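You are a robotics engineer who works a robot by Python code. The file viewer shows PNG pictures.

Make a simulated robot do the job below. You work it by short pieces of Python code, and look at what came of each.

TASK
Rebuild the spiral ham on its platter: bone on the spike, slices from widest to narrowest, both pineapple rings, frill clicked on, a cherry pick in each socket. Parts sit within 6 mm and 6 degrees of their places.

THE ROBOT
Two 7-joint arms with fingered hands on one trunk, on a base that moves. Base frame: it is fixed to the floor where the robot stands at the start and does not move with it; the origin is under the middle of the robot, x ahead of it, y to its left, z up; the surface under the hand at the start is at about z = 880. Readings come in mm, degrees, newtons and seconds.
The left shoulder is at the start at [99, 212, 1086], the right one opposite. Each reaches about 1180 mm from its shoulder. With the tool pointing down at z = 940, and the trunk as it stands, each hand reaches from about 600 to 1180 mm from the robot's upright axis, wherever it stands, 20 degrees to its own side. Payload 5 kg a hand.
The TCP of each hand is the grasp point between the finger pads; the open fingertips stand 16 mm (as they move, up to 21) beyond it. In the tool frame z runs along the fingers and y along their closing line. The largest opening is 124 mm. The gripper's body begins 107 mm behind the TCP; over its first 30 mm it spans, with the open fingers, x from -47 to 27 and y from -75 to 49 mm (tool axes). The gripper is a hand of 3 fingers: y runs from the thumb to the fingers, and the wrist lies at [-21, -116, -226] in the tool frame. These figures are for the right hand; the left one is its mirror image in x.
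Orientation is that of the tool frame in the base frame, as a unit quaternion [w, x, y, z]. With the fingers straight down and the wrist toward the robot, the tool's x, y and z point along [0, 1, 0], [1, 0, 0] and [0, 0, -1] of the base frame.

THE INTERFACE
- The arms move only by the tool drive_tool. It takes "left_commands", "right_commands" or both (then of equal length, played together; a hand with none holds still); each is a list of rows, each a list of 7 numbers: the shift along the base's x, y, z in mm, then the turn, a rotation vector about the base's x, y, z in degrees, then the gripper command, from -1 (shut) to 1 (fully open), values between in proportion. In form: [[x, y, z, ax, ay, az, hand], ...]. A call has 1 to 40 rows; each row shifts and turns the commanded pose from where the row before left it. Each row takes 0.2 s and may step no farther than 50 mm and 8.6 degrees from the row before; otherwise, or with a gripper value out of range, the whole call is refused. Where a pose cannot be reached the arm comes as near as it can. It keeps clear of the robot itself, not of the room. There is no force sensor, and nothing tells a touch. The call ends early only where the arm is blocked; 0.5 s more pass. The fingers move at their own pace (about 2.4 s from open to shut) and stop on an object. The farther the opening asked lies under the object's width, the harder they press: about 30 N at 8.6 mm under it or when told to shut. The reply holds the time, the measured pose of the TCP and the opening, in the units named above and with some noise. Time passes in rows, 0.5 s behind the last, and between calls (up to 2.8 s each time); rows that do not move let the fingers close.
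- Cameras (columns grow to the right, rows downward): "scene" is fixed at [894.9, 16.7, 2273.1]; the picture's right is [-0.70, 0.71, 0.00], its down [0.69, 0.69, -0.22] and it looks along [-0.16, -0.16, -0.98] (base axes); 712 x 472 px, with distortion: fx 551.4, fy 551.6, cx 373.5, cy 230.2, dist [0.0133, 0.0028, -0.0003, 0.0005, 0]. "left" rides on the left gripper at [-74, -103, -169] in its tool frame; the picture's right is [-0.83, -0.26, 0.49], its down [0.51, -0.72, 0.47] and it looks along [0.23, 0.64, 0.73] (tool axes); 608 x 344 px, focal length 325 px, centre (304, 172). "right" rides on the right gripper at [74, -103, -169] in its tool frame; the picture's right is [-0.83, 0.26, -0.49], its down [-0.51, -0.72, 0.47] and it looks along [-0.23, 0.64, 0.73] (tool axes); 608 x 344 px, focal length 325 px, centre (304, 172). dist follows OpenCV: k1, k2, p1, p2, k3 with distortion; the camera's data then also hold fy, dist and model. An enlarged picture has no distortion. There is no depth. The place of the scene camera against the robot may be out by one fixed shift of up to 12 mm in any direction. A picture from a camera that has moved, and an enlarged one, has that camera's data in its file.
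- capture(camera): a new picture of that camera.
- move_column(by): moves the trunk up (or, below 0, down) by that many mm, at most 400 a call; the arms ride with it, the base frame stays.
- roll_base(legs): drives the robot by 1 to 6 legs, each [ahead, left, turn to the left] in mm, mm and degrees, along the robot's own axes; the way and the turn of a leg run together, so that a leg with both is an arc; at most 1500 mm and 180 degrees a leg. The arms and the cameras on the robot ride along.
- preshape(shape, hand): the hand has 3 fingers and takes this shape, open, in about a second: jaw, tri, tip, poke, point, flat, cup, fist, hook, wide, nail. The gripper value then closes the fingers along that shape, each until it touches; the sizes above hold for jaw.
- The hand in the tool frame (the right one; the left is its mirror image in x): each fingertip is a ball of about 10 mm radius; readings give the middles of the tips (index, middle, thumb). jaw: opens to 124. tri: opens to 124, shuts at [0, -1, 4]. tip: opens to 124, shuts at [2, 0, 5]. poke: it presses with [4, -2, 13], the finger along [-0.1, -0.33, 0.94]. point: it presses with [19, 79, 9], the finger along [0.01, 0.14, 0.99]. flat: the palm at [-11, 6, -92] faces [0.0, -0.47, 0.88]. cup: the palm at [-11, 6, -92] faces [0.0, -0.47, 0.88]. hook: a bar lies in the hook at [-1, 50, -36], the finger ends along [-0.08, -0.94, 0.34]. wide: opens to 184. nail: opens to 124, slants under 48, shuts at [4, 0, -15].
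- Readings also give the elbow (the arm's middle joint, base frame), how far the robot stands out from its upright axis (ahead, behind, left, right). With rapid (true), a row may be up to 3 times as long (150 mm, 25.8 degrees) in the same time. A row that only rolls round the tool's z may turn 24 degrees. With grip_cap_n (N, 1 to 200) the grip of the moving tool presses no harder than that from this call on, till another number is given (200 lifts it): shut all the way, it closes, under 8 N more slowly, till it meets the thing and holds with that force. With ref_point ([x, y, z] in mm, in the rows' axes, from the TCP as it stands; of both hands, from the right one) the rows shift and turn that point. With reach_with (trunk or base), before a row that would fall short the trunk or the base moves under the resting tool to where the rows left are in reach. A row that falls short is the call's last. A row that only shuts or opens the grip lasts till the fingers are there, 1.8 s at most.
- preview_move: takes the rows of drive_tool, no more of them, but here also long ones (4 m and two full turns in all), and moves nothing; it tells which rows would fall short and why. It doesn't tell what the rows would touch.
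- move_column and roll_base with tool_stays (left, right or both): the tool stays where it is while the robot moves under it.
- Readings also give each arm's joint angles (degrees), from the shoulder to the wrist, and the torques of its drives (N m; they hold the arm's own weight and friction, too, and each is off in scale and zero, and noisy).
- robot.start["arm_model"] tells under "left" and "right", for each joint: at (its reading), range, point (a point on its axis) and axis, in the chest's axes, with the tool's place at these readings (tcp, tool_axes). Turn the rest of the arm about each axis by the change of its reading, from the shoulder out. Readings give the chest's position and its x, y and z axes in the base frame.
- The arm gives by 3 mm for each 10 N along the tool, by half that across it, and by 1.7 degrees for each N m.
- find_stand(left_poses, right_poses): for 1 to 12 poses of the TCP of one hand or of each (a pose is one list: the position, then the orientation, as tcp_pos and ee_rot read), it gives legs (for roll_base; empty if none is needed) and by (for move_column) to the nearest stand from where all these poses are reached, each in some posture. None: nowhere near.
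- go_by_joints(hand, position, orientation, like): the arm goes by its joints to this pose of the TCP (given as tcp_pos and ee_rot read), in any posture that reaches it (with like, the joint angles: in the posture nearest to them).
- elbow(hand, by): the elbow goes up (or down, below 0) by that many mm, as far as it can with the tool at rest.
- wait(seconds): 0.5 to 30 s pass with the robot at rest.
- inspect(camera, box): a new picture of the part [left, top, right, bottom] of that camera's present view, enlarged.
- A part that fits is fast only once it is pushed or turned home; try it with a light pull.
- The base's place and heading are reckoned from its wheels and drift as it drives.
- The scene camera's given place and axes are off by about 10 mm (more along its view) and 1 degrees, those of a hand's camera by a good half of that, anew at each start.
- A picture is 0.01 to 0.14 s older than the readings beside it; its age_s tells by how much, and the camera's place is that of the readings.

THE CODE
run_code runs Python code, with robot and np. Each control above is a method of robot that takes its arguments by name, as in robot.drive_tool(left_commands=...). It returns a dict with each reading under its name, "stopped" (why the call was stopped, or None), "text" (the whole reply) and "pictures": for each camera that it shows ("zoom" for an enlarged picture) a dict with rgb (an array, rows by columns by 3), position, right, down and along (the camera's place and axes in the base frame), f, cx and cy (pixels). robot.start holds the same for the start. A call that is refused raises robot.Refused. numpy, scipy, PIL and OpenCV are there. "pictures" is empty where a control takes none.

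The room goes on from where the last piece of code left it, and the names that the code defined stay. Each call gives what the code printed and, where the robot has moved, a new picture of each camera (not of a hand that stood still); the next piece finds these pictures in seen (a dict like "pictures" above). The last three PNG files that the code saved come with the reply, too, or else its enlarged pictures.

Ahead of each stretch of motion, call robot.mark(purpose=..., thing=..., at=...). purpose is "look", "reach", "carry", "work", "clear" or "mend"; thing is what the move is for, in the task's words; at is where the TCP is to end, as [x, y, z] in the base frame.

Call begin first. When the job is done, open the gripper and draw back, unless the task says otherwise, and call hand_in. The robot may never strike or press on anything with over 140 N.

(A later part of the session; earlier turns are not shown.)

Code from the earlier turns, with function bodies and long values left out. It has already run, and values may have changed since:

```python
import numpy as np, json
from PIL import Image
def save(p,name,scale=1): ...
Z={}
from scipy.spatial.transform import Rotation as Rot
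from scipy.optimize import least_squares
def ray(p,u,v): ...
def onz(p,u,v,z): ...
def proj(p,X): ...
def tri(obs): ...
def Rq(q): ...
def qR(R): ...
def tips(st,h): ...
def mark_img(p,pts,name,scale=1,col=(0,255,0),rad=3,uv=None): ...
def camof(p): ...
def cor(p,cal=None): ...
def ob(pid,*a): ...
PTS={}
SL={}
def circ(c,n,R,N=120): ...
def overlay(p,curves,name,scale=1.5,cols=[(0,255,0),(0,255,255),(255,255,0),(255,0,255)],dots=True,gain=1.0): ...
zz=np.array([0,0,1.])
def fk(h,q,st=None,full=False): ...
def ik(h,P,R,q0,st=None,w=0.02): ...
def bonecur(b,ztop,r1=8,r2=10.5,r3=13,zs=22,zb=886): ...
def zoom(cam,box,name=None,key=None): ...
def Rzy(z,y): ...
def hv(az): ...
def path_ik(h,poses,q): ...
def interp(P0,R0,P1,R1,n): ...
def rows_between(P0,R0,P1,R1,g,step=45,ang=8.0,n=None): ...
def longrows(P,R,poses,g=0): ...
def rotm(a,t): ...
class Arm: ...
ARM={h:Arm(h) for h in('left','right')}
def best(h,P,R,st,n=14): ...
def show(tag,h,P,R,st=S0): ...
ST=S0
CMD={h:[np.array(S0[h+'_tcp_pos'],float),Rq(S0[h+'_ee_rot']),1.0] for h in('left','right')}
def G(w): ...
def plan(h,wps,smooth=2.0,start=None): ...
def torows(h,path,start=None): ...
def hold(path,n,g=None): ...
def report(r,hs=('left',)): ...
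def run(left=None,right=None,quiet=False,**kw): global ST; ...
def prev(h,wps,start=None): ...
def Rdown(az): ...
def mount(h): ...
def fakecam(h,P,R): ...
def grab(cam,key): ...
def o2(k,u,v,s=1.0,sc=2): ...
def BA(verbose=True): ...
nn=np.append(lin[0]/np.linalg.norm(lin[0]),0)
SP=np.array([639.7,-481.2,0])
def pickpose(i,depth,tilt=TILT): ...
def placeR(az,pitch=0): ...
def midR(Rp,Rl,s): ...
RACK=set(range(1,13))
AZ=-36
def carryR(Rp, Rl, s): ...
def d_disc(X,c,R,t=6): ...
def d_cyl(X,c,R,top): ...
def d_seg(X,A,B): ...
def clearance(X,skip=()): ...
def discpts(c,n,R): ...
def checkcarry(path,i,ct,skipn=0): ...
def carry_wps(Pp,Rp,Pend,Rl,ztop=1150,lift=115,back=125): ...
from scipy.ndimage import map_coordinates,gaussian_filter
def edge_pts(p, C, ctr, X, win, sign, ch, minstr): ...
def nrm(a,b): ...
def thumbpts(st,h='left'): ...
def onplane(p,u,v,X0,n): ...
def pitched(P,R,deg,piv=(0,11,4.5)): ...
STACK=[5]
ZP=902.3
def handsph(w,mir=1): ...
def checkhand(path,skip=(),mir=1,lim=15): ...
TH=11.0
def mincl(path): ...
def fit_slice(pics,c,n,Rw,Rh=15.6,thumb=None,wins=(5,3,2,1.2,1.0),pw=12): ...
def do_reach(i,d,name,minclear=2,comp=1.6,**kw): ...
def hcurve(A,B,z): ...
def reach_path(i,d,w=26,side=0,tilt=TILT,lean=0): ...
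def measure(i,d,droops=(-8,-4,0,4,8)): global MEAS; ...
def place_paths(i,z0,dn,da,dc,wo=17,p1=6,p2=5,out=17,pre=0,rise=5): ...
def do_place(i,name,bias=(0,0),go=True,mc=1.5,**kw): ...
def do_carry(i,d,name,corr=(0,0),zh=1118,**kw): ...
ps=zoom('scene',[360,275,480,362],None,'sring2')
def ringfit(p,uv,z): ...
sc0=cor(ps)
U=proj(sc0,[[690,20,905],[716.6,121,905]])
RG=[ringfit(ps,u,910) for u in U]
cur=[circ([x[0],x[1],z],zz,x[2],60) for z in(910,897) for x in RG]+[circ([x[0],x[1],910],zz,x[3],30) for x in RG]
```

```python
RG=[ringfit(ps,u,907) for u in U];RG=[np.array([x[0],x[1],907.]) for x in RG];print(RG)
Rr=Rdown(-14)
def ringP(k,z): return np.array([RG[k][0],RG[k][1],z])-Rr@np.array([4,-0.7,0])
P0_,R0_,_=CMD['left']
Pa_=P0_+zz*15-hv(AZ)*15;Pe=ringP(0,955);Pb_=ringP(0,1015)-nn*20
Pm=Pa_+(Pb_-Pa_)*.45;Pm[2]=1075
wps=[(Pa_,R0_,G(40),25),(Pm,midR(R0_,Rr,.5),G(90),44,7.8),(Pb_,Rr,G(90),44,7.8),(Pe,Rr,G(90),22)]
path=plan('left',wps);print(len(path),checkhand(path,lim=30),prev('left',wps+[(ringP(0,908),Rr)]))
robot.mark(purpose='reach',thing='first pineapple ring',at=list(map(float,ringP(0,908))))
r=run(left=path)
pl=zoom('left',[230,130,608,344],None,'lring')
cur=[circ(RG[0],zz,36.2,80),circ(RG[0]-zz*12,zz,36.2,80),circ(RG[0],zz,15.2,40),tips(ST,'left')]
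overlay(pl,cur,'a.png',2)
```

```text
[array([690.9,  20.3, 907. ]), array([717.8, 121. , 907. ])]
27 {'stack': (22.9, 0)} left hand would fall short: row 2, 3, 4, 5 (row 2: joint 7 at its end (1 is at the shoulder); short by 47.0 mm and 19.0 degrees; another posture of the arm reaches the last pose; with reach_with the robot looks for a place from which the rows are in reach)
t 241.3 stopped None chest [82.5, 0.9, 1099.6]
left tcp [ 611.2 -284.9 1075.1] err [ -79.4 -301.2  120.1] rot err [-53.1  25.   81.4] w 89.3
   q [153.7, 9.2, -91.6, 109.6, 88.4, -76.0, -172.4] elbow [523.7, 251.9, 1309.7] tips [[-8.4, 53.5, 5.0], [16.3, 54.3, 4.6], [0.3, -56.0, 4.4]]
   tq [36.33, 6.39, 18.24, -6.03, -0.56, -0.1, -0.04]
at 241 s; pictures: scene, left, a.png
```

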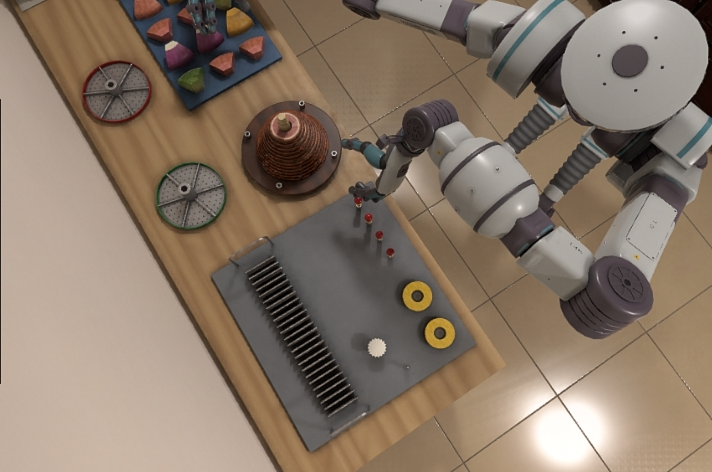

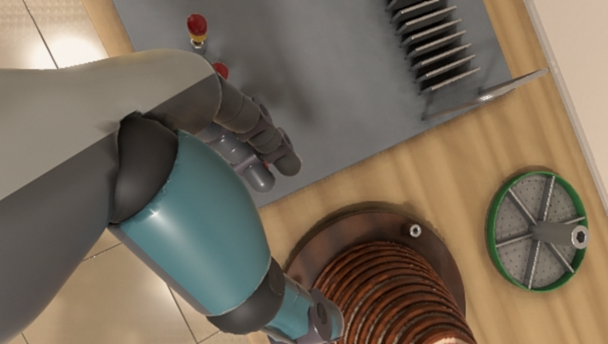

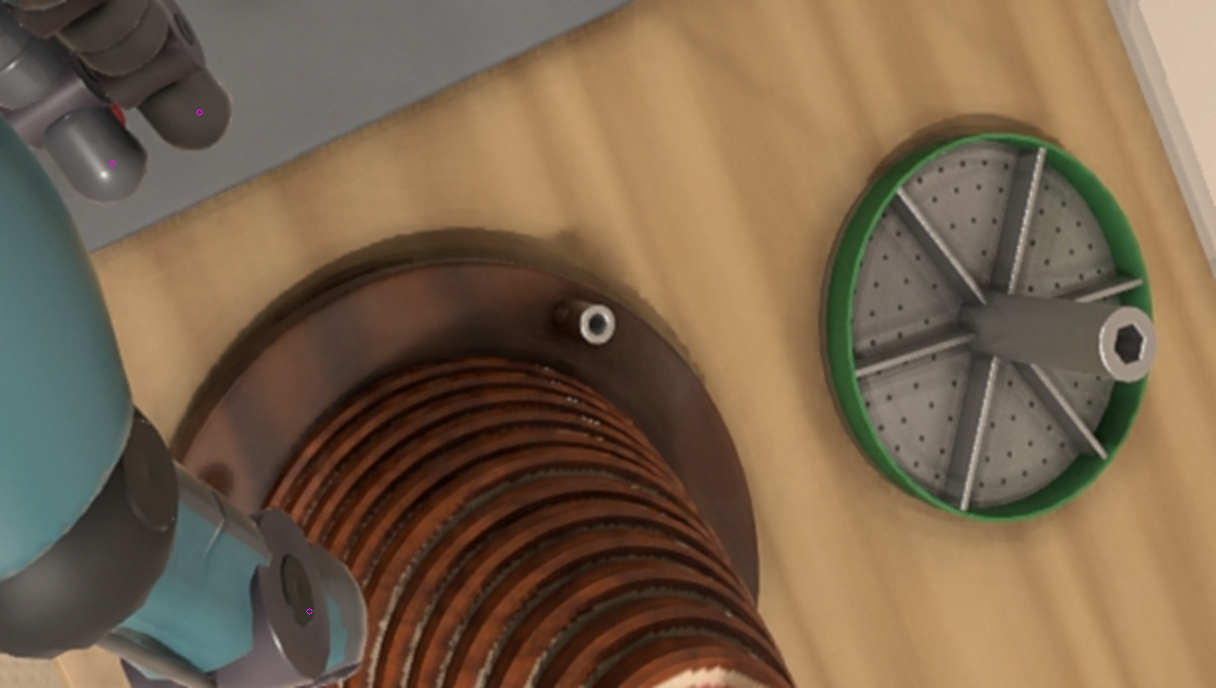

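```python
print(r['text'][:400])
pv=robot.preview_move(left_commands=[[0,0,0,0,0,0,G(90)]]);print(pv['text'])
print(tips(ST,'left'))
k=int(np.argmin([np.linalg.norm(p[0]-ST['left_tcp_pos']) for p in path]))
for kk in(k-1,k,k+1):print(kk,path[kk][0],np.degrees(Rot.from_matrix(path[kk][1]@Rq(ST['left_ee_rot']).T).as_rotvec()),(path[kk][0]+np.array(ST['left_fingertips'])@path[kk][1].T).round().tolist())
Rr=Rdown(-55)
qn=np.array(ST['left_joint angles'])
qe,e=ARM['left'].ik(ringP(0,990),Rr,[125,25,-70,105,70,-80,0],ST);print(qe,e)
for s in np.linspace(0,1,9):
    P,R,PP,_=ARM['left'].fk(qn+(qe-qn)*s,ST);print(round(s,2),P,R[:,2].round(2).tolist(),checkhand([(P,R,G(90))],lim=60))
```

```text
t: 241.3
left_tcp_pos: [611.2, -284.9, 1075.1]
left_ee_rot: [0.202, 0.121, 0.885, -0.401]
left_gripper_width: 89.3
left_shape: jaw
left_fingertips: [[-8.4, 53.5, 5.0], [16.3, 54.3, 4.6], [0.3, -56.0, 4.4]]
left_joint angles: [153.7, 9.2, -91.6, 109.6, 88.4, -76.0, -172.4]
left_joint torques: [36.33, 6.39, 18.24, -6.03, -0.56, -0.1, -0.04]
left_elbow: [523.7, 251.9, 1309.7]
left hand out of reach, 
every row is in reach
left fingertips at the last pose, as now bent (base frame): [[638.0, -253.0, 1040.0], [616.0, -251.0, 1029.0], [588.0, -323.0, 1109.0]]
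[[ 640.1 -254.4 1040.6]
 [ 618.3 -252.3 1029. ]
 [ 591.  -324.6 1109.4]]
8 [ 604.5 -301.2 1073.6] [-3.4  1.8  6.1] [[629.0, -270.0, 1036.0], [607.0, -271.0, 1026.0], [590.0, -341.0, 1111.0]]
9 [ 609.5 -283.  1074. ] [ 0.7 -0.1 -0.1] [[639.0, -252.0, 1040.0], [617.0, -250.0, 1028.0], [589.0, -323.0, 1108.0]]
10 [ 614.4 -264.8 1074.4] [ 4.7 -2.  -6.3] [[648.0, -235.0, 1043.0], [627.0, -230.0, 1031.0], [589.0, -305.0, 1105.0]]
[116.1  40.3 -61.  114.   81.6 -78.   16. ] 0.000796654817958654
0.0 [ 609.9 -284.2 1075.8] [0.26, -0.76, -0.6] {'cherry': (55.4, 0), 'table': (37.0, 0)}
0.12 [ 639.6 -255.3 1085.6] [0.47, -0.75, -0.46] {'cherry': (54.0, 0), 'table': (37.0, 0)}
0.25 [ 666.5 -215.6 1085.8] [0.67, -0.62, -0.4] {'cherry': (51.9, 0), 'table': (37.0, 0)}
0.38 [ 686.5 -169.7 1076.6] [0.8, -0.41, -0.43] {'cherry': (44.7, 0)}
0.5 [ 697.5 -122.6 1060.1] [0.82, -0.18, -0.54] {'cherry': (39.5, 0)}
0.62 [ 699.9  -78.7 1039.9] [0.72, 0.02, -0.69] {'cherry': (36.3, 0)}
0.75 [ 696.3  -40.7 1019.9] [0.51, 0.13, -0.85] {'cherry': (31.2, 0)}
0.88 [ 690.9   -9.3 1002.7] [0.25, 0.12, -0.96] {'cherry': (41.1, 0)}
1.0 [688.   17.5 990. ] [0.0, 0.0, -1.0] {}
at 241 s; pictures: scene
```

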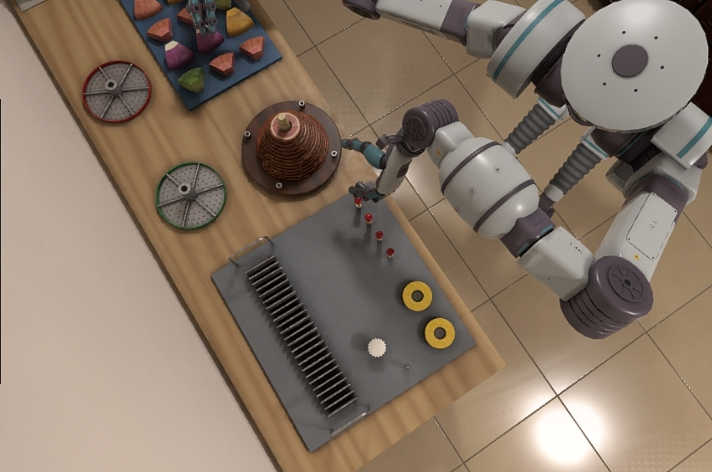

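```python
CMD['left']=[np.array(ST['left_tcp_pos'])+[-2.3,1.4,-.3],Rq(ST['left_ee_rot']),G(90)]
def okprev(h,wps):
    pv=prev(h,wps);print(pv);assert pv.startswith('every'),pv
wps=[]
for s in np.linspace(0,1,9)[1:]:
    P,R,_,_=ARM['left'].fk(qn+(qe-qn)*s,ST);wps.append((P+zz*12*np.sin(np.pi*s),R,G(90),40,7.8))
wps[-1]=(ringP(0,990),Rr,G(90),40,7.8);wps.append((ringP(0,952),Rr,G(90),20))
path=plan('left',wps);print(len(path),checkhand(path,lim=40));okprev('left',wps+[(ringP(0,908),Rr)])
robot.mark(purpose='mend',thing='turn the hand back from the wrist limit, to the first pineapple ring',at=list(map(float,ringP(0,952))))
r=run(left=path)
pl=zoom('left',[230,130,608,344],None,'lring')
cur=[circ(RG[0],zz,36.2,80),circ(RG[0]-zz*12,zz,36.2,80),circ(RG[0],zz,15.2,40),tips(ST,'left')]
overlay(pl,cur,'a.png',2)
print(robot.preview_move(left_commands=[[0,0,0,0,0,0,G(90)]])['text'],CMD['left'][0]+np.array(ST['left_fingertips'])@Rr.T)
```

```text
33 {'cherry': (39.0, 23), 'table': (37.0, 0)}
every row is in reach
t 248.3 stopped None chest [82.9, 0.6, 1096.5]
left tcp [688.1  17.1 951.6] err [ 0.1 -0.4 -0.4] rot err [-0.1 -0.1 -0.2] w 89.4
   q [131.6, 45.4, -84.8, 115.4, 86.6, -60.7, 17.6] elbow [457.3, 526.1, 1118.6] tips [[-8.4, 53.5, 5.0], [16.3, 54.3, 4.6], [0.3, -56.0, 4.4]]
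   tq [37.54, 0.29, 18.63, 0.19, 0.27, 1.08, -0.17]
every row is in reach
left fingertips at the last pose, as now bent (base frame): [[711.0, -32.0, 947.0], [731.0, -18.0, 947.0], [655.0, 63.0, 947.0]] [[711.8 -31.2 947. ]
 [732.5 -17.7 947.4]
 [656.2  63.5 947.6]]
at 248 s; pictures: scene, left, a.png
```

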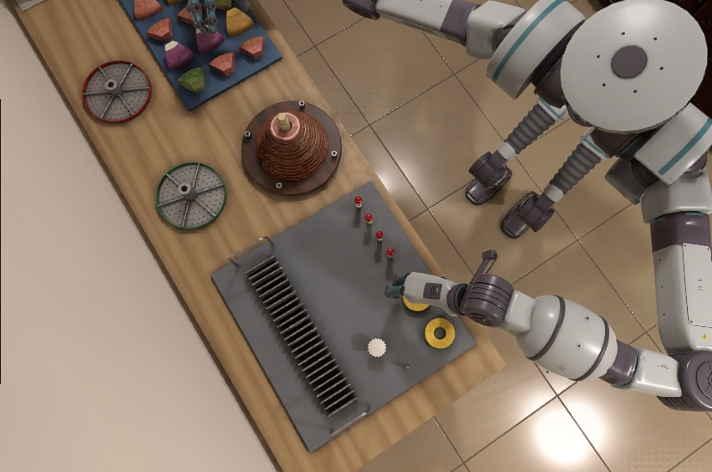

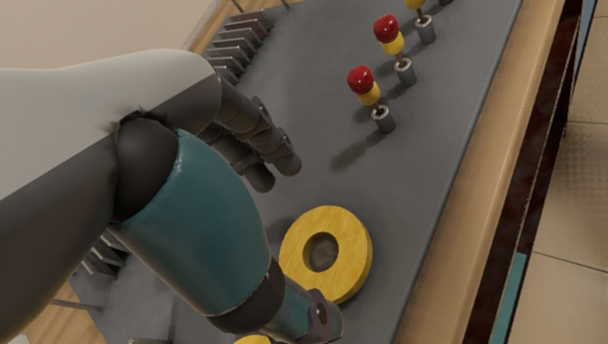

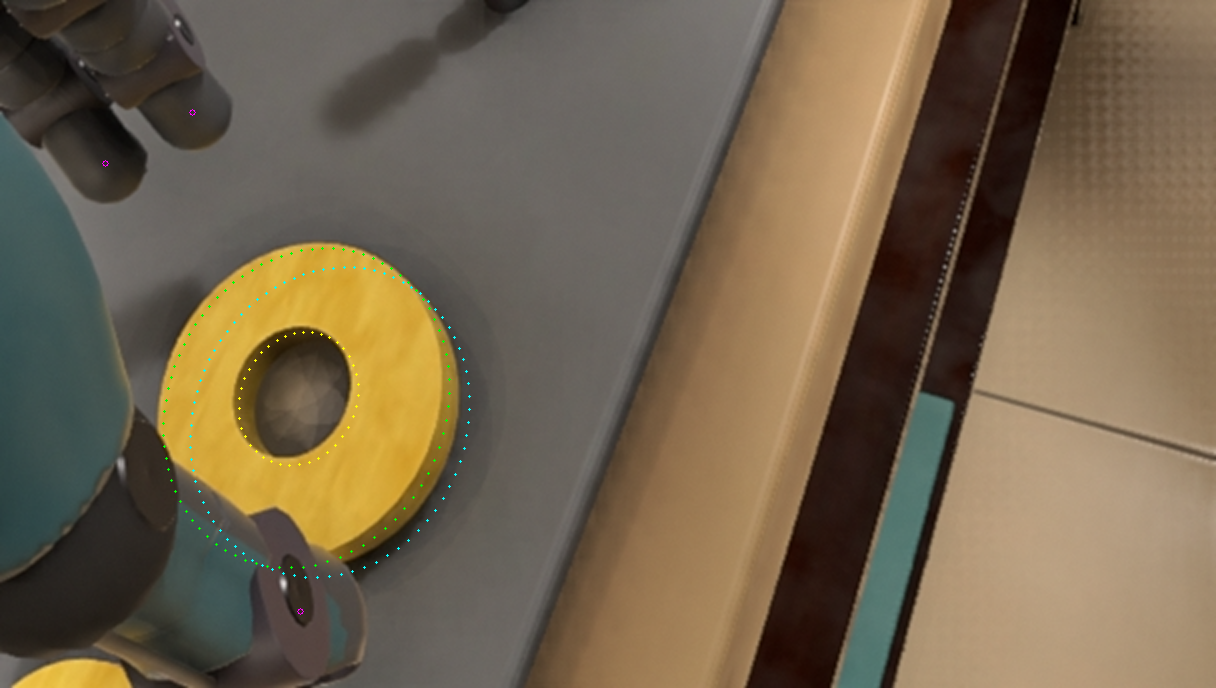

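```python
F=fit_slice([Z['sring2'],pl],RG[0]+[0,0,1],zz,36.2,15.2,thumb=np.array(ST['left_tcp_pos'])+np.array([[0,-56,4],[0,-62,-15],[0,-66,-30],[0,-70,-50],[0,-65,-70],[0,-60,-90]])@Rr.T,wins=(3,2,1,1));print(F)
F2=fit_slice([pl],F[0],zz,36.2,15.2,wins=(2,1,1));print(F2)
Z['lch']=zoom('left',[330,0,470,140]);save(Z['lch'],'b.png',2)
```

```text
(array([691.3,  20.2, 910. ]), array([0., 0., 1.]), np.float64(36.12403288337377), np.float64(15.087153861580887), (0.01, 389, 393))
(array([692.8,  19.1, 907.4]), array([ 0., -0.,  1.]), np.float64(36.23831090319448), np.float64(15.102043329215034), (0.01, 176, 183))
at 248 s; pictures: b.png
```

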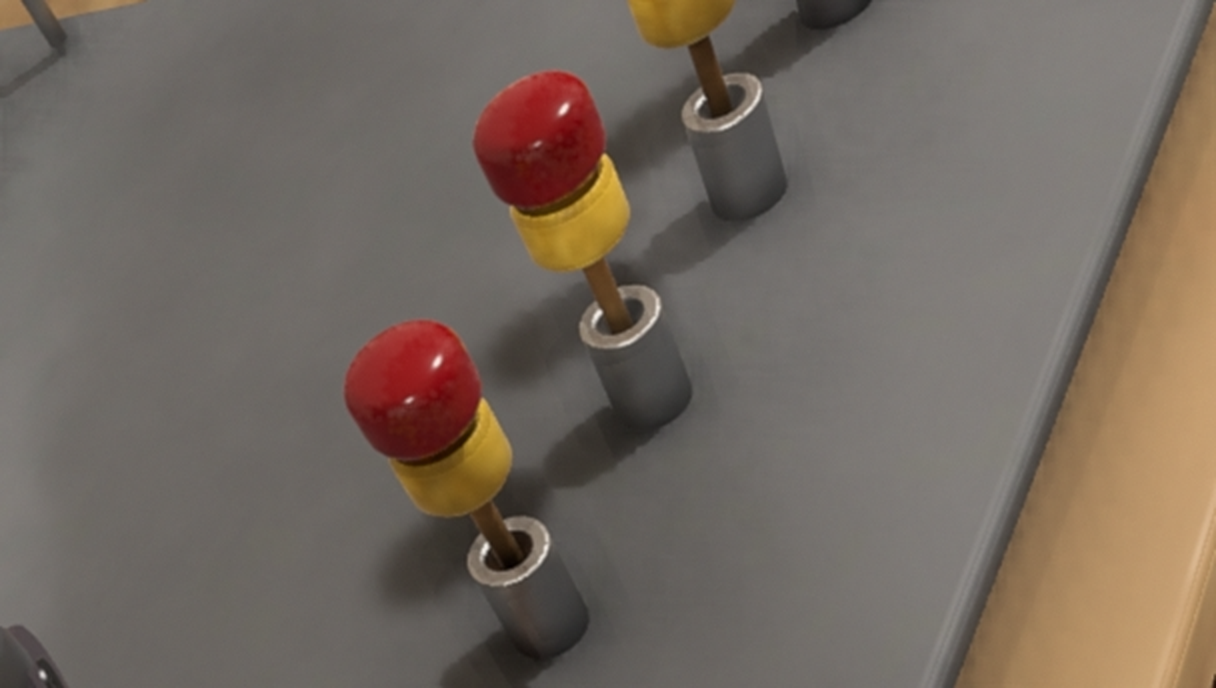

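```python
RG[0]=np.array([692,19.7,909]);RG[1]=RG[1]+[0.8,-0.5,2]
Pg=ringP(0,909.5)
robot.mark(purpose='reach',thing='first pineapple ring',at=list(map(float,Pg)))
path=plan('left',[(Pg,Rr,G(84),13)],smooth=1.5);path=hold(hold(path,1),2,-1)
r=run(left=path,grip_cap_n=15)
Z['pk']=zoom('left',[230,130,608,344]);save(Z['pk'],'c.png')
assert 58<ST['left_gripper_width']<74
def ring_carry(Pg,name,zt):
    Ph=SP-Rr@np.array([4,-0.7,0])+[-0.7,0.3,1112]
    P1=Pg+zz*40;P2=Pg+(Ph-Pg)*.12;P2[2]=1020;P3=Pg+(Ph-Pg)*.75;P3[2]=1128
    wps=[(P1,Rr,-1,18),(P2,Rr,-1,36),(P3,Rr,-1,42),(Ph+zz*14,Rr,-1,32),(Ph,Rr,-1,10)]
    path=plan('left',wps,smooth=2);cc=checkhand([(P,R,G(66)) for P,R,g in path[3:]],lim=30);print(len(path),cc);okprev('left',wps+[(Ph-zz*70,Rr)])
    assert min([v[0] for v in cc.values()]+[99])>8
    robot.mark(purpose='carry',thing=name+' onto the bone',at=list(map(float,[Ph[0],Ph[1],zt])))
    run(left=path)
ring_carry(Pg,'first pineapple ring',1045)
def measure_ring():
    global MEAS
    pr=zoom('right',[40,30,220,150],None,'rm');pl=zoom('left',[230,130,480,330],None,'lm');ps=zoom('scene',[235,70,345,160],None,'sm')
    Pt=np.array(ST['left_tcp_pos']);Rt=Rq(ST['left_ee_rot'])
    th=Pt+np.array([[0,-44,4],[0,-50,-15],[0,-56,-30],[0,-62,-50],[0,-62,-70],[0,-60,-90]])@Rt.T
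    F=fit_slice([pl],Pt+Rt@[4,-.7,0],zz,36.2,15.1,thumb=th,wins=(4,2,1,1),pw=40)
    print(F,'in tool',Rt.T@(F[0]-Pt),'off',F[0]-SP)
    c,n=F[:2];MEAS=dict(c=c,n=n)
    cur=[circ(c,n,36.2,80),circ(c,n,15.1,40),circ(SP+zz*1088,zz,8,30),circ(SP+zz*1061,zz,12.5,30),circ(c-n*11,n,36.2,80)]
    a=overlay(pr,cur,None,1.6);b=overlay(pl,cur,None,1.6);Image.fromarray(np.vstack([a,b])).save('a.png');overlay(ps,cur,'b.png',1.3)
measure_ring()
```

```text
t 251.3 stopped None chest [83.1, 0.4, 1096.3]
left tcp [687.8  16.3 908.8] err [-1.3 -0.5 -0.7] rot err [-0.1 -0.1 -0.2] w 58.9
   q [128.9, 45.5, -87.0, 116.1, 82.7, -58.0, 18.4] elbow [460.4, 530.0, 1106.0] tips [[-8.8, 36.8, 5.0], [15.6, 39.1, 6.0], [0.4, -41.9, 2.8]]
   tq [37.93, 0.81, 18.76, 0.59, 0.14, 1.13, 0.0]
21 {'bone': (23.3, 13)}
every row is in reach
t 256.0 stopped None chest [83.0, 0.2, 1096.2]
left tcp [ 636.6 -483.9 1111.3] err [ 0.5 -0.1 -0.7] rot err [-0.1 -0.1 -0.3] w 57.1
   q [149.4, -14.9, -84.8, 67.4, 91.9, -65.4, 32.5] elbow [514.8, 55.4, 1267.0] tips [[-9.4, 36.1, 5.0], [15.6, 38.4, 5.4], [1.1, -42.1, 4.4]]
   tq [40.15, 12.15, 14.91, -4.66, -0.07, 1.11, 0.03]
(array([ 641.4, -481.2, 1111.3]), array([0., 0., 1.]), np.float64(36.19332303540972), np.float64(15.116014758803045), (0.03, 91, 92)) in tool [5.5 0.5 0. ] off [   1.7   -0.  1111.3]
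at 256 s; pictures: scene, left, c.png, a.png, b.png
```

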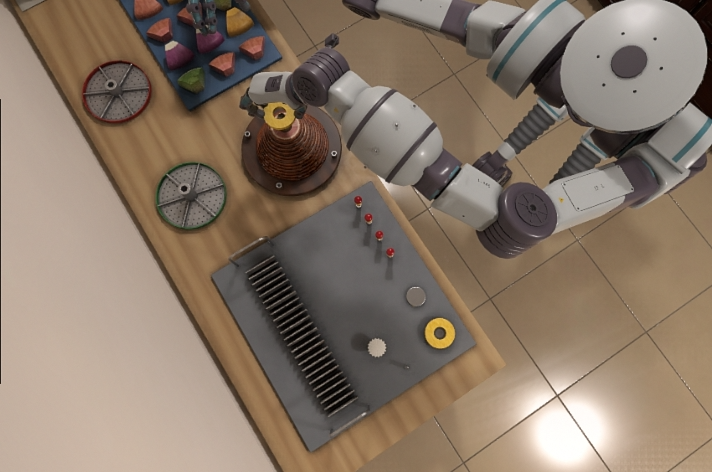

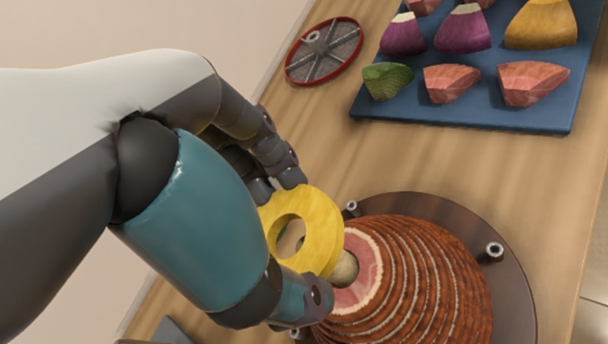

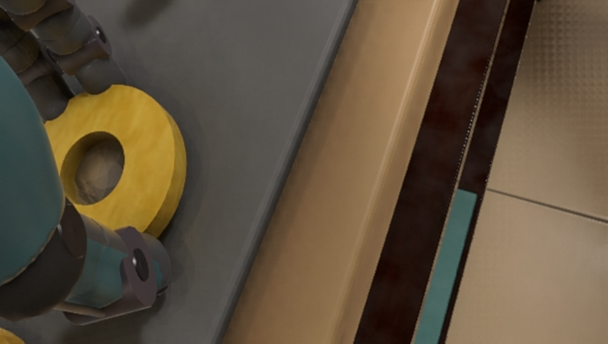

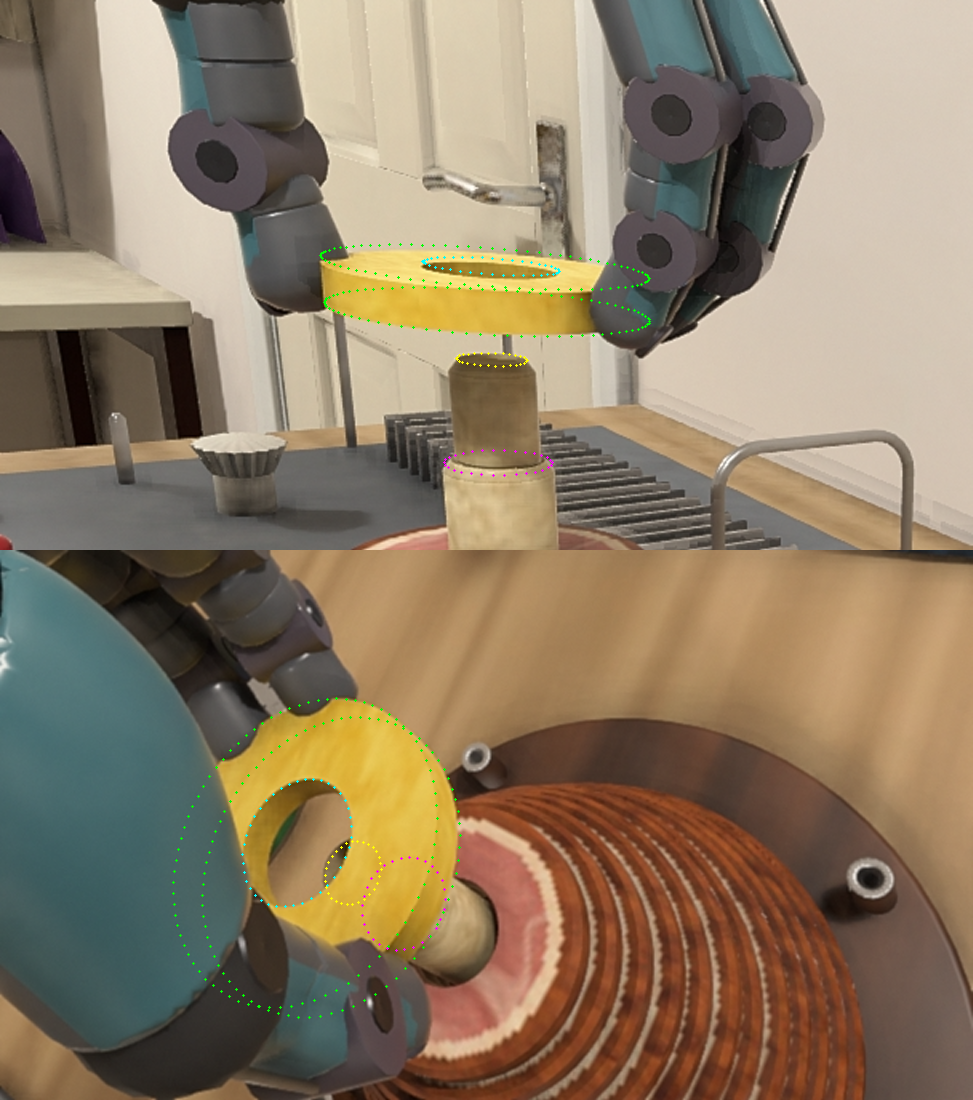

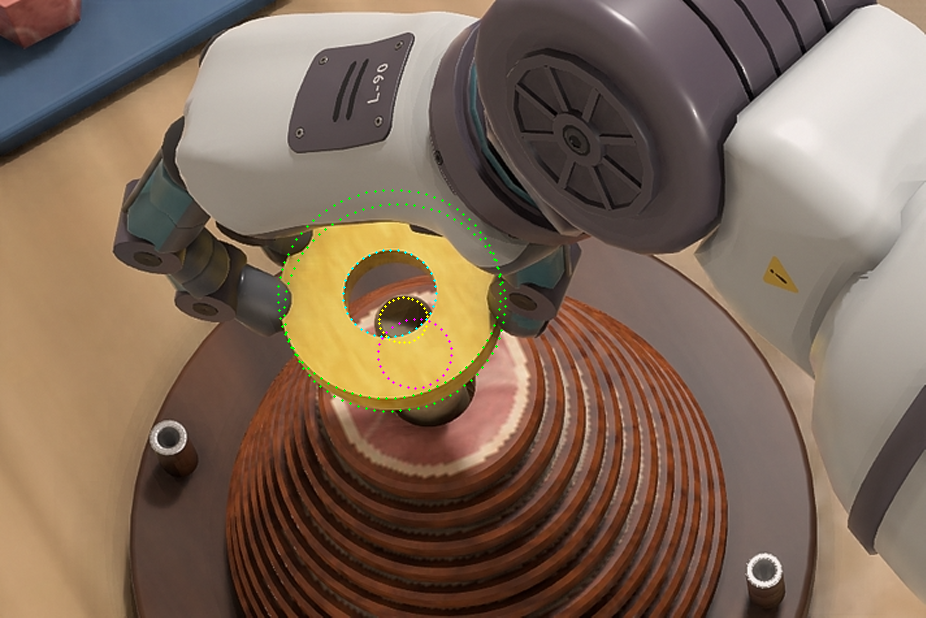

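```python
def ring_place(name,ztop,gap=3.5,bias=(-0.3,0)):
    Pc,Rc,_=CMD['left'];sh=SP+[bias[0],bias[1],0]-MEAS['c'];sh[2]=0;assert np.linalg.norm(sh)<7
    dz=(MEAS['c'][2]-10)-(ztop+gap);Pl=Pc+sh-zz*dz;print('shift',sh,'to',Pl)
    path=plan('left',[(Pc+sh-zz*4,Rc,-1,4),(Pl+zz*8,Rc,-1,11),(Pl,Rc,-1,5)],smooth=1.3)
    run(left=path)
    Z['rel']=zoom('right',[40,70,220,190])
    robot.mark(purpose='clear',thing=name,at=list(map(float,Pl+zz*65)))
    path=[(Pl,Rc,G(68)),(Pl,Rc,G(86))]+plan('left',[(np.array([Pl[0],Pl[1],1118]),Rc,G(90),22)],smooth=1.5,start=(Pl,Rc,G(90)))
    run(left=path,quiet=True)
    pr=zoom('right',[40,70,220,190],None,'rs')
    a=overlay(Z['rel'],[],None,1.4);b=overlay(pr,[circ(SP+zz*(ztop+10),zz,36.2,60)],None,1.4);Image.fromarray(np.vstack([a,b])).save('a.png')
ring_place('first pineapple ring',1034)
```

```text
shift [-2.  0.  0.] to [ 634.1 -483.7 1048.2]
t 258.1 stopped None chest [82.9, 0.5, 1096.3]
left tcp [ 633.7 -484.1 1049.4] err [-0.4 -0.4  1.2] rot err [-0.2 -0.2 -0.2] w 57.5
   q [146.1, -13.9, -88.3, 72.4, 88.0, -61.7, 36.8] elbow [527.1, 62.9, 1239.8] tips [[-9.4, 36.1, 5.0], [15.6, 38.4, 5.4], [-0.5, -43.2, 4.0]]
   tq [37.72, 9.38, 15.76, -2.95, 0.04, 0.72, 0.09]
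at 261 s; pictures: scene, left, a.png
```

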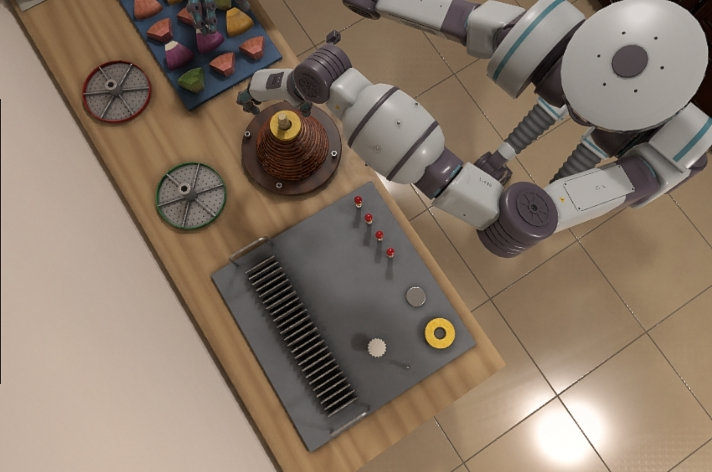

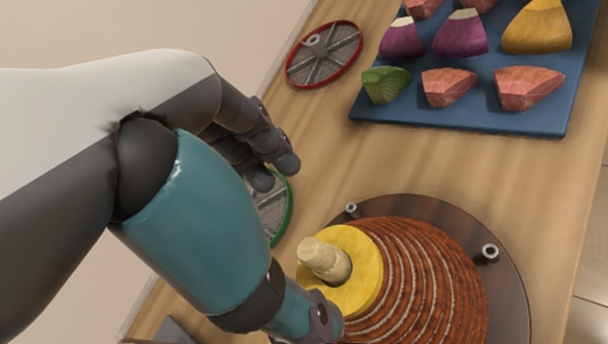

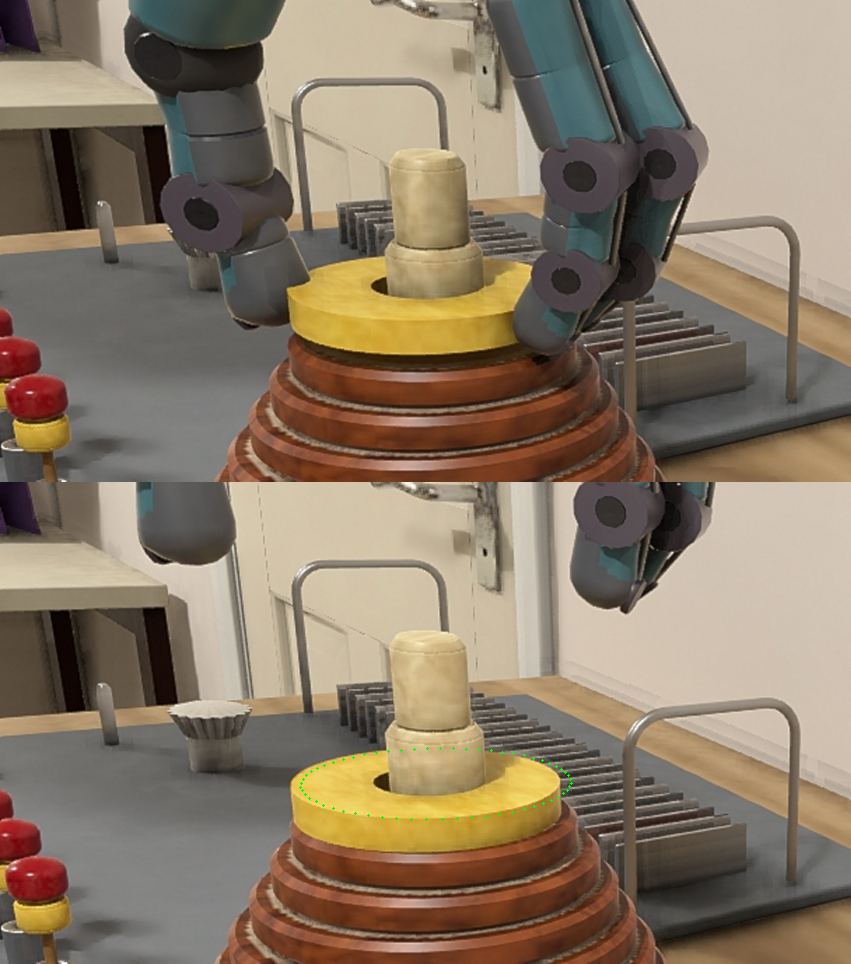

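```python
Pg=ringP(1,909.8);Pc=CMD['left'][0]
Pm=Pc+(Pg-Pc)*.25;Pm[2]=1118;P2=Pg+(Pc-Pg)*.06;P2[2]=985
wps=[(Pm,Rr,G(90),42),(P2,Rr,G(90),44),(Pg+zz*35,Rr,G(88),26),(Pg,Rr,G(84),13)]
path=plan('left',wps);cc=checkhand(path[:-4],lim=30);print(len(path),cc);okprev('left',wps)
assert min([v[0] for v in cc.values()]+[99])>8
robot.mark(purpose='reach',thing='second pineapple ring',at=list(map(float,Pg)))
r=run(left=hold(hold(path,1),2,-1))
Z['pk']=zoom('left',[230,130,608,344]);save(Z['pk'],'c.png')
assert 54<ST['left_gripper_width']<70
ring_carry(Pg,'second pineapple ring',1056)
measure_ring()
```

```text
21 {'bone': (18.1, 1)}
every row is in reach
t 267.5 stopped None chest [83.5, 0.3, 1092.7]
left tcp [715.4 116.9 911.3] err [-0.3 -0.7  1.5] rot err [-0.1 -0.1 -0.2] w 58.1
   q [132.1, 54.7, -90.1, 113.1, 92.3, -55.7, 4.0] elbow [407.5, 577.6, 1111.0] tips [[-8.9, 37.0, 5.3], [15.8, 38.6, 5.1], [0.7, -42.0, 3.8]]
   tq [35.66, -0.7, 19.65, 0.81, 0.59, 1.21, -0.03]
23 {'bone': (23.7, 15)}
every row is in reach
t 272.6 stopped None chest [83.5, 0.2, 1092.9]
left tcp [ 634.9 -483.5 1112.5] err [-1.2  0.3  0.5] rot err [-0.1 -0.1 -0.2] w 57.6
   q [150.5, -14.6, -85.2, 67.9, 92.9, -65.1, 32.8] elbow [512.1, 55.3, 1270.3] tips [[-8.9, 37.0, 5.3], [15.8, 38.6, 5.1], [-0.4, -41.8, 4.0]]
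   tq [39.65, 13.13, 16.56, -3.53, -0.02, 0.96, -0.09]
(array([ 640.2, -479.4, 1109. ]), array([-0., -0.,  1.]), np.float64(36.1953235039608), np.float64(15.111210935140045), (0.02, 103, 105)) in tool [ 6.7 -0.3  3.5] off [   0.5    1.8 1109. ]
at 273 s; pictures: scene, left, c.png, a.png, b.png
```

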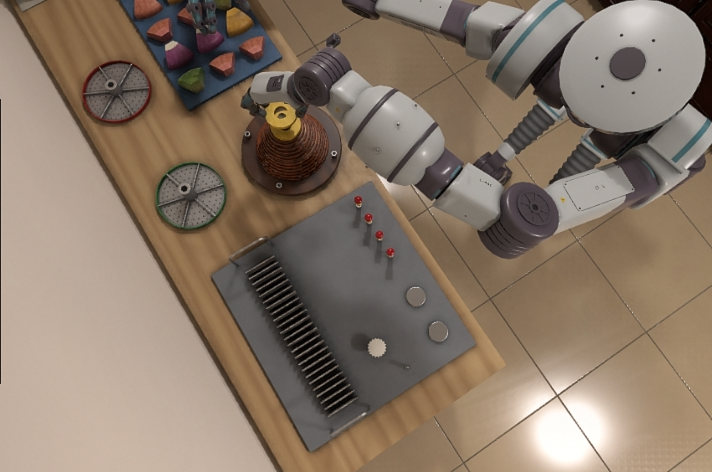

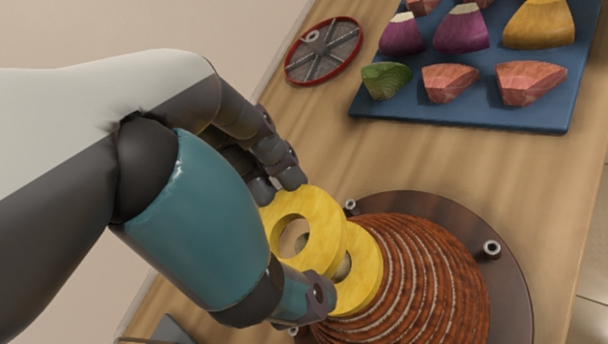

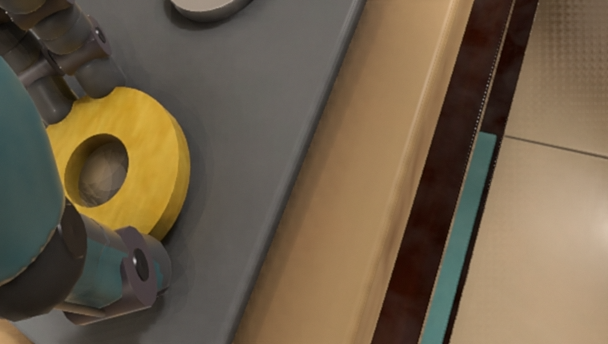

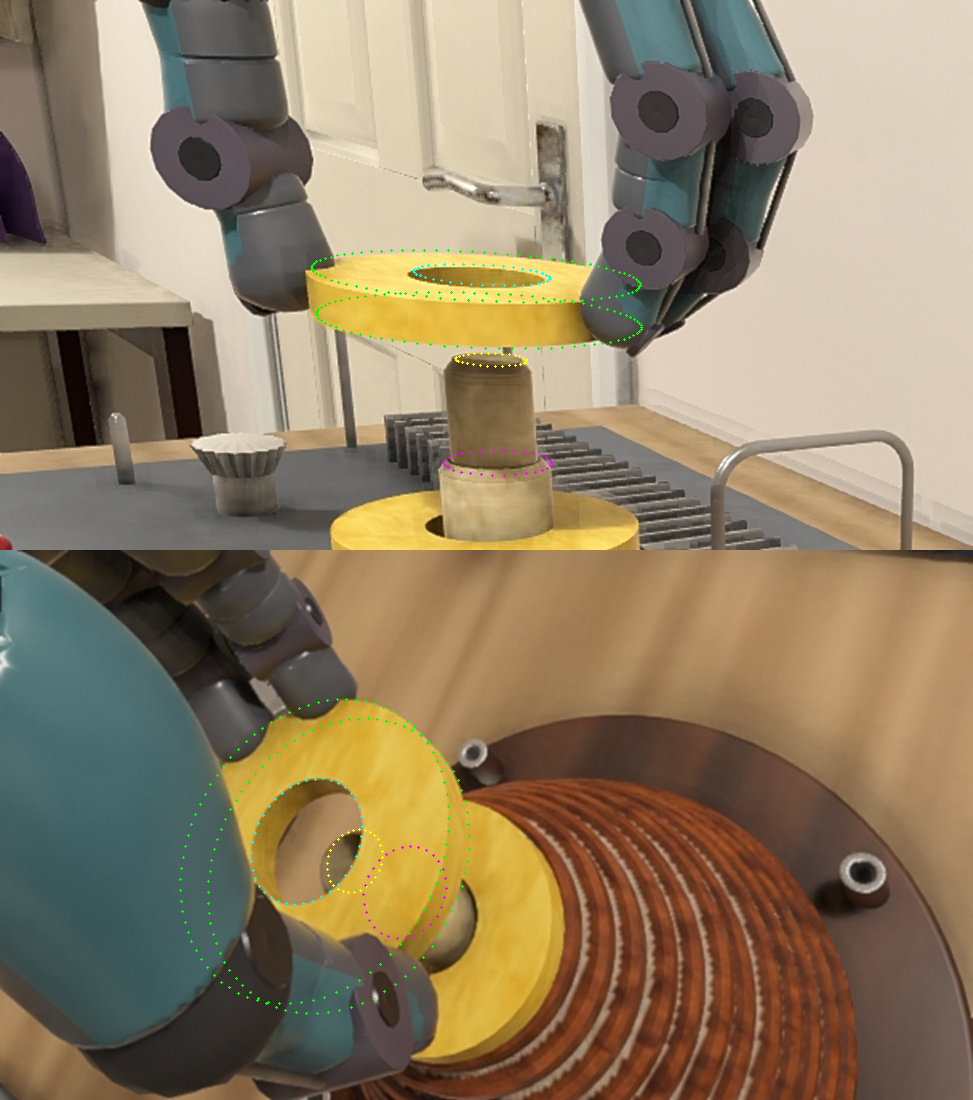

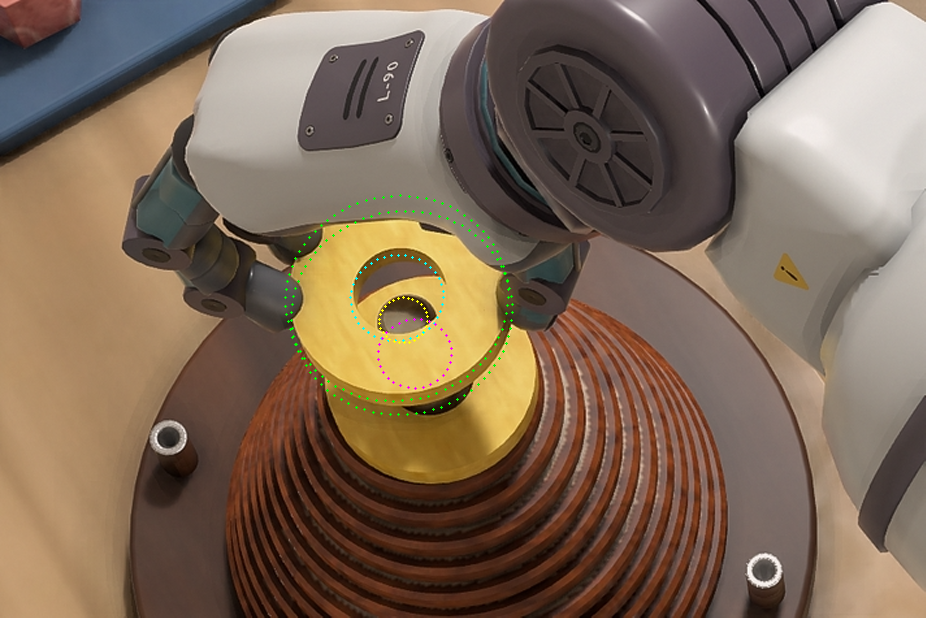

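```python
F=fit_slice([Z['sm'],Z['lm']],MEAS['c']+[-1,-1.5,0],zz,36.2,15.1,wins=(3,2,1,1),pw=40);print(F)
F2=fit_slice([Z['sm'],Z['rm']],F[0],F[1],36.2,15.1,wins=(2,1,1),pw=40);print(F2)
MEAS=dict(c=(F[0]+F2[0])/2,n=zz);print(MEAS['c']-SP)
assert np.linalg.norm(F[0]-F2[0])<3
ring_place('second pineapple ring',1044,gap=1.0,bias=(-0.2,0))
```

```text
(array([ 638.5, -479. , 1111.6]), array([-0. , -0.1,  1. ]), np.float64(36.11674575655013), np.float64(15.09901401334312), (0.2, 209, 234))
(array([ 637.8, -480.8, 1108.7]), array([-0., -0.,  1.]), np.float64(36.143529198089176), np.float64(15.113315424947855), (0.04, 275, 281))
[  -1.6    1.3 1110.2]
Traceback (most recent call last):
  File "code74", line 5, in <module>
    assert np.linalg.norm(F[0]-F2[0])<3
           ^^^^^^^^^^^^^^^^^^^^^^^^^^^^
AssertionError
at 273 s; pictures: none, as the robot has not moved
```

```python
MEAS=dict(c=F2[0],n=F2[1]);print(np.degrees(F2[1][:2]))
ring_place('second pineapple ring',1044,gap=1.0,bias=(-0.6,0))
```

```text
[-0.7 -0.1]
shift [ 1.3 -0.4  0. ] to [ 637.4 -484.1 1058.3]
t 274.5 stopped None chest [84.6, 0.4, 1093.6]
left tcp [ 638.2 -482.3 1058.8] err [0.8 1.8 0.5] rot err [-0.1 -0.1 -0.3] w 57.4
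   q [147.4, -14.1, -88.2, 71.1, 89.7, -61.9, 35.4] elbow [527.3, 61.0, 1245.9] tips [[-8.9, 37.0, 5.3], [15.8, 38.6, 5.1], [0.3, -41.6, 3.9]]
   tq [39.42, 10.57, 17.48, -4.69, -0.19, 1.02, 0.11]
at 278 s; pictures: scene, left, a.png
```

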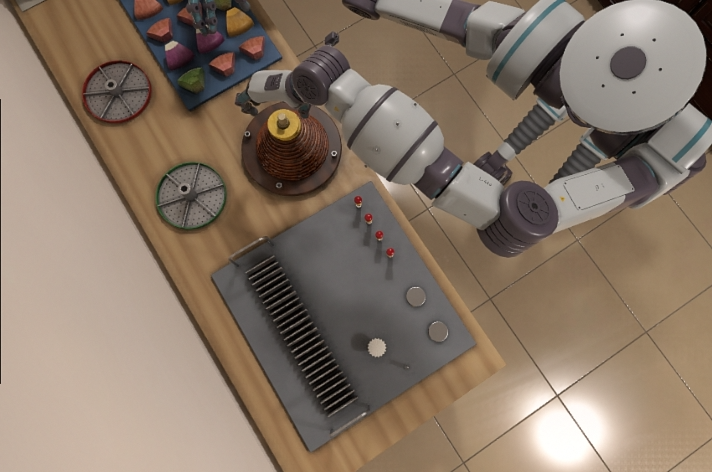

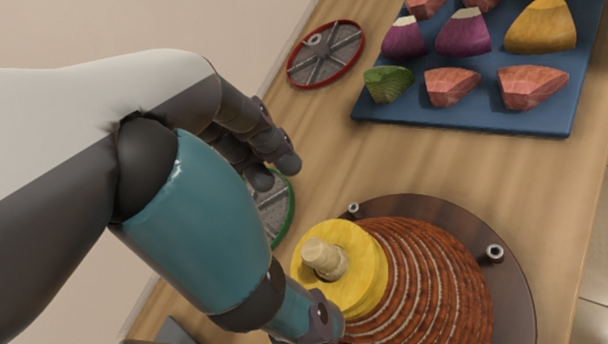

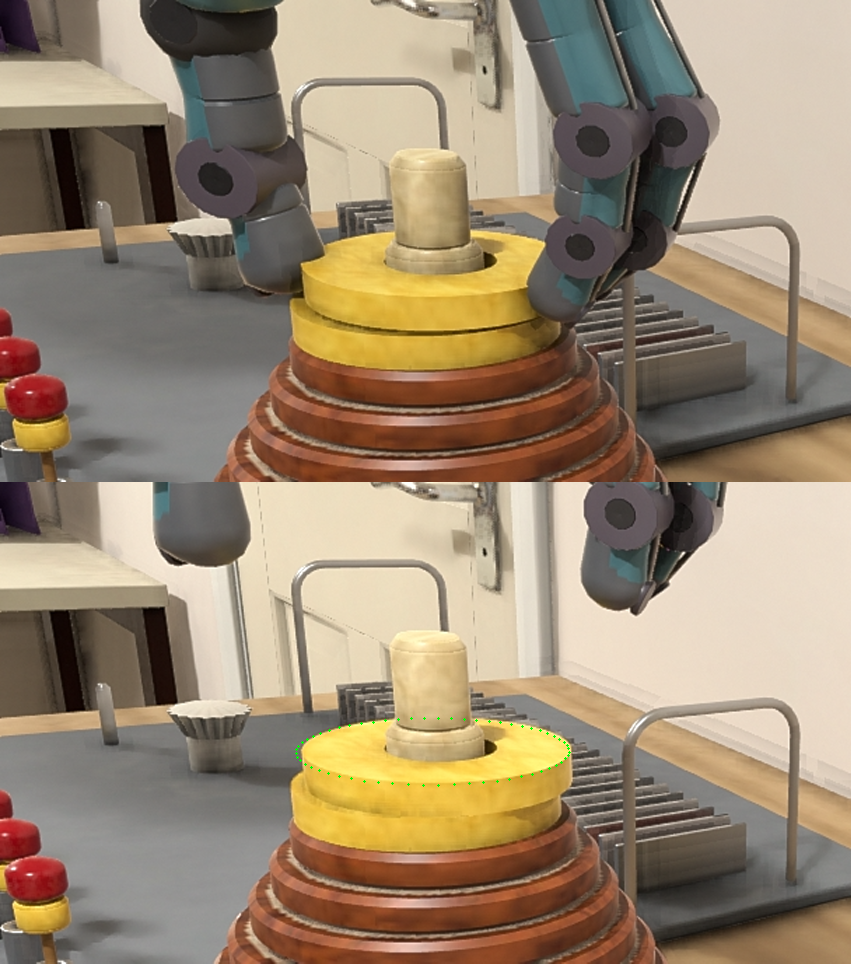

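```python
pr=zoom('right',[50,110,110,150],None,'rf');ps=zoom('scene',[352,328,402,366],None,'sf')
fx=PTS['frill'].copy()
def frillcur(c,zb):
    return [circ([c[0],c[1],zb],zz,14,40),circ([c[0],c[1],zb+21],zz,14,40),circ([c[0],c[1],zb+36],zz,23,40),np.array([[c[0],c[1],zb+42]])]
overlay(pr,frillcur(fx,889),'a.png',2);overlay(ps,frillcur(fx,889),'b.png',1.3);overlay(Z['l2_b'],frillcur(fx,889),'c.png',2)
```

```text
at 278 s; pictures: a.png, b.png, c.png
```

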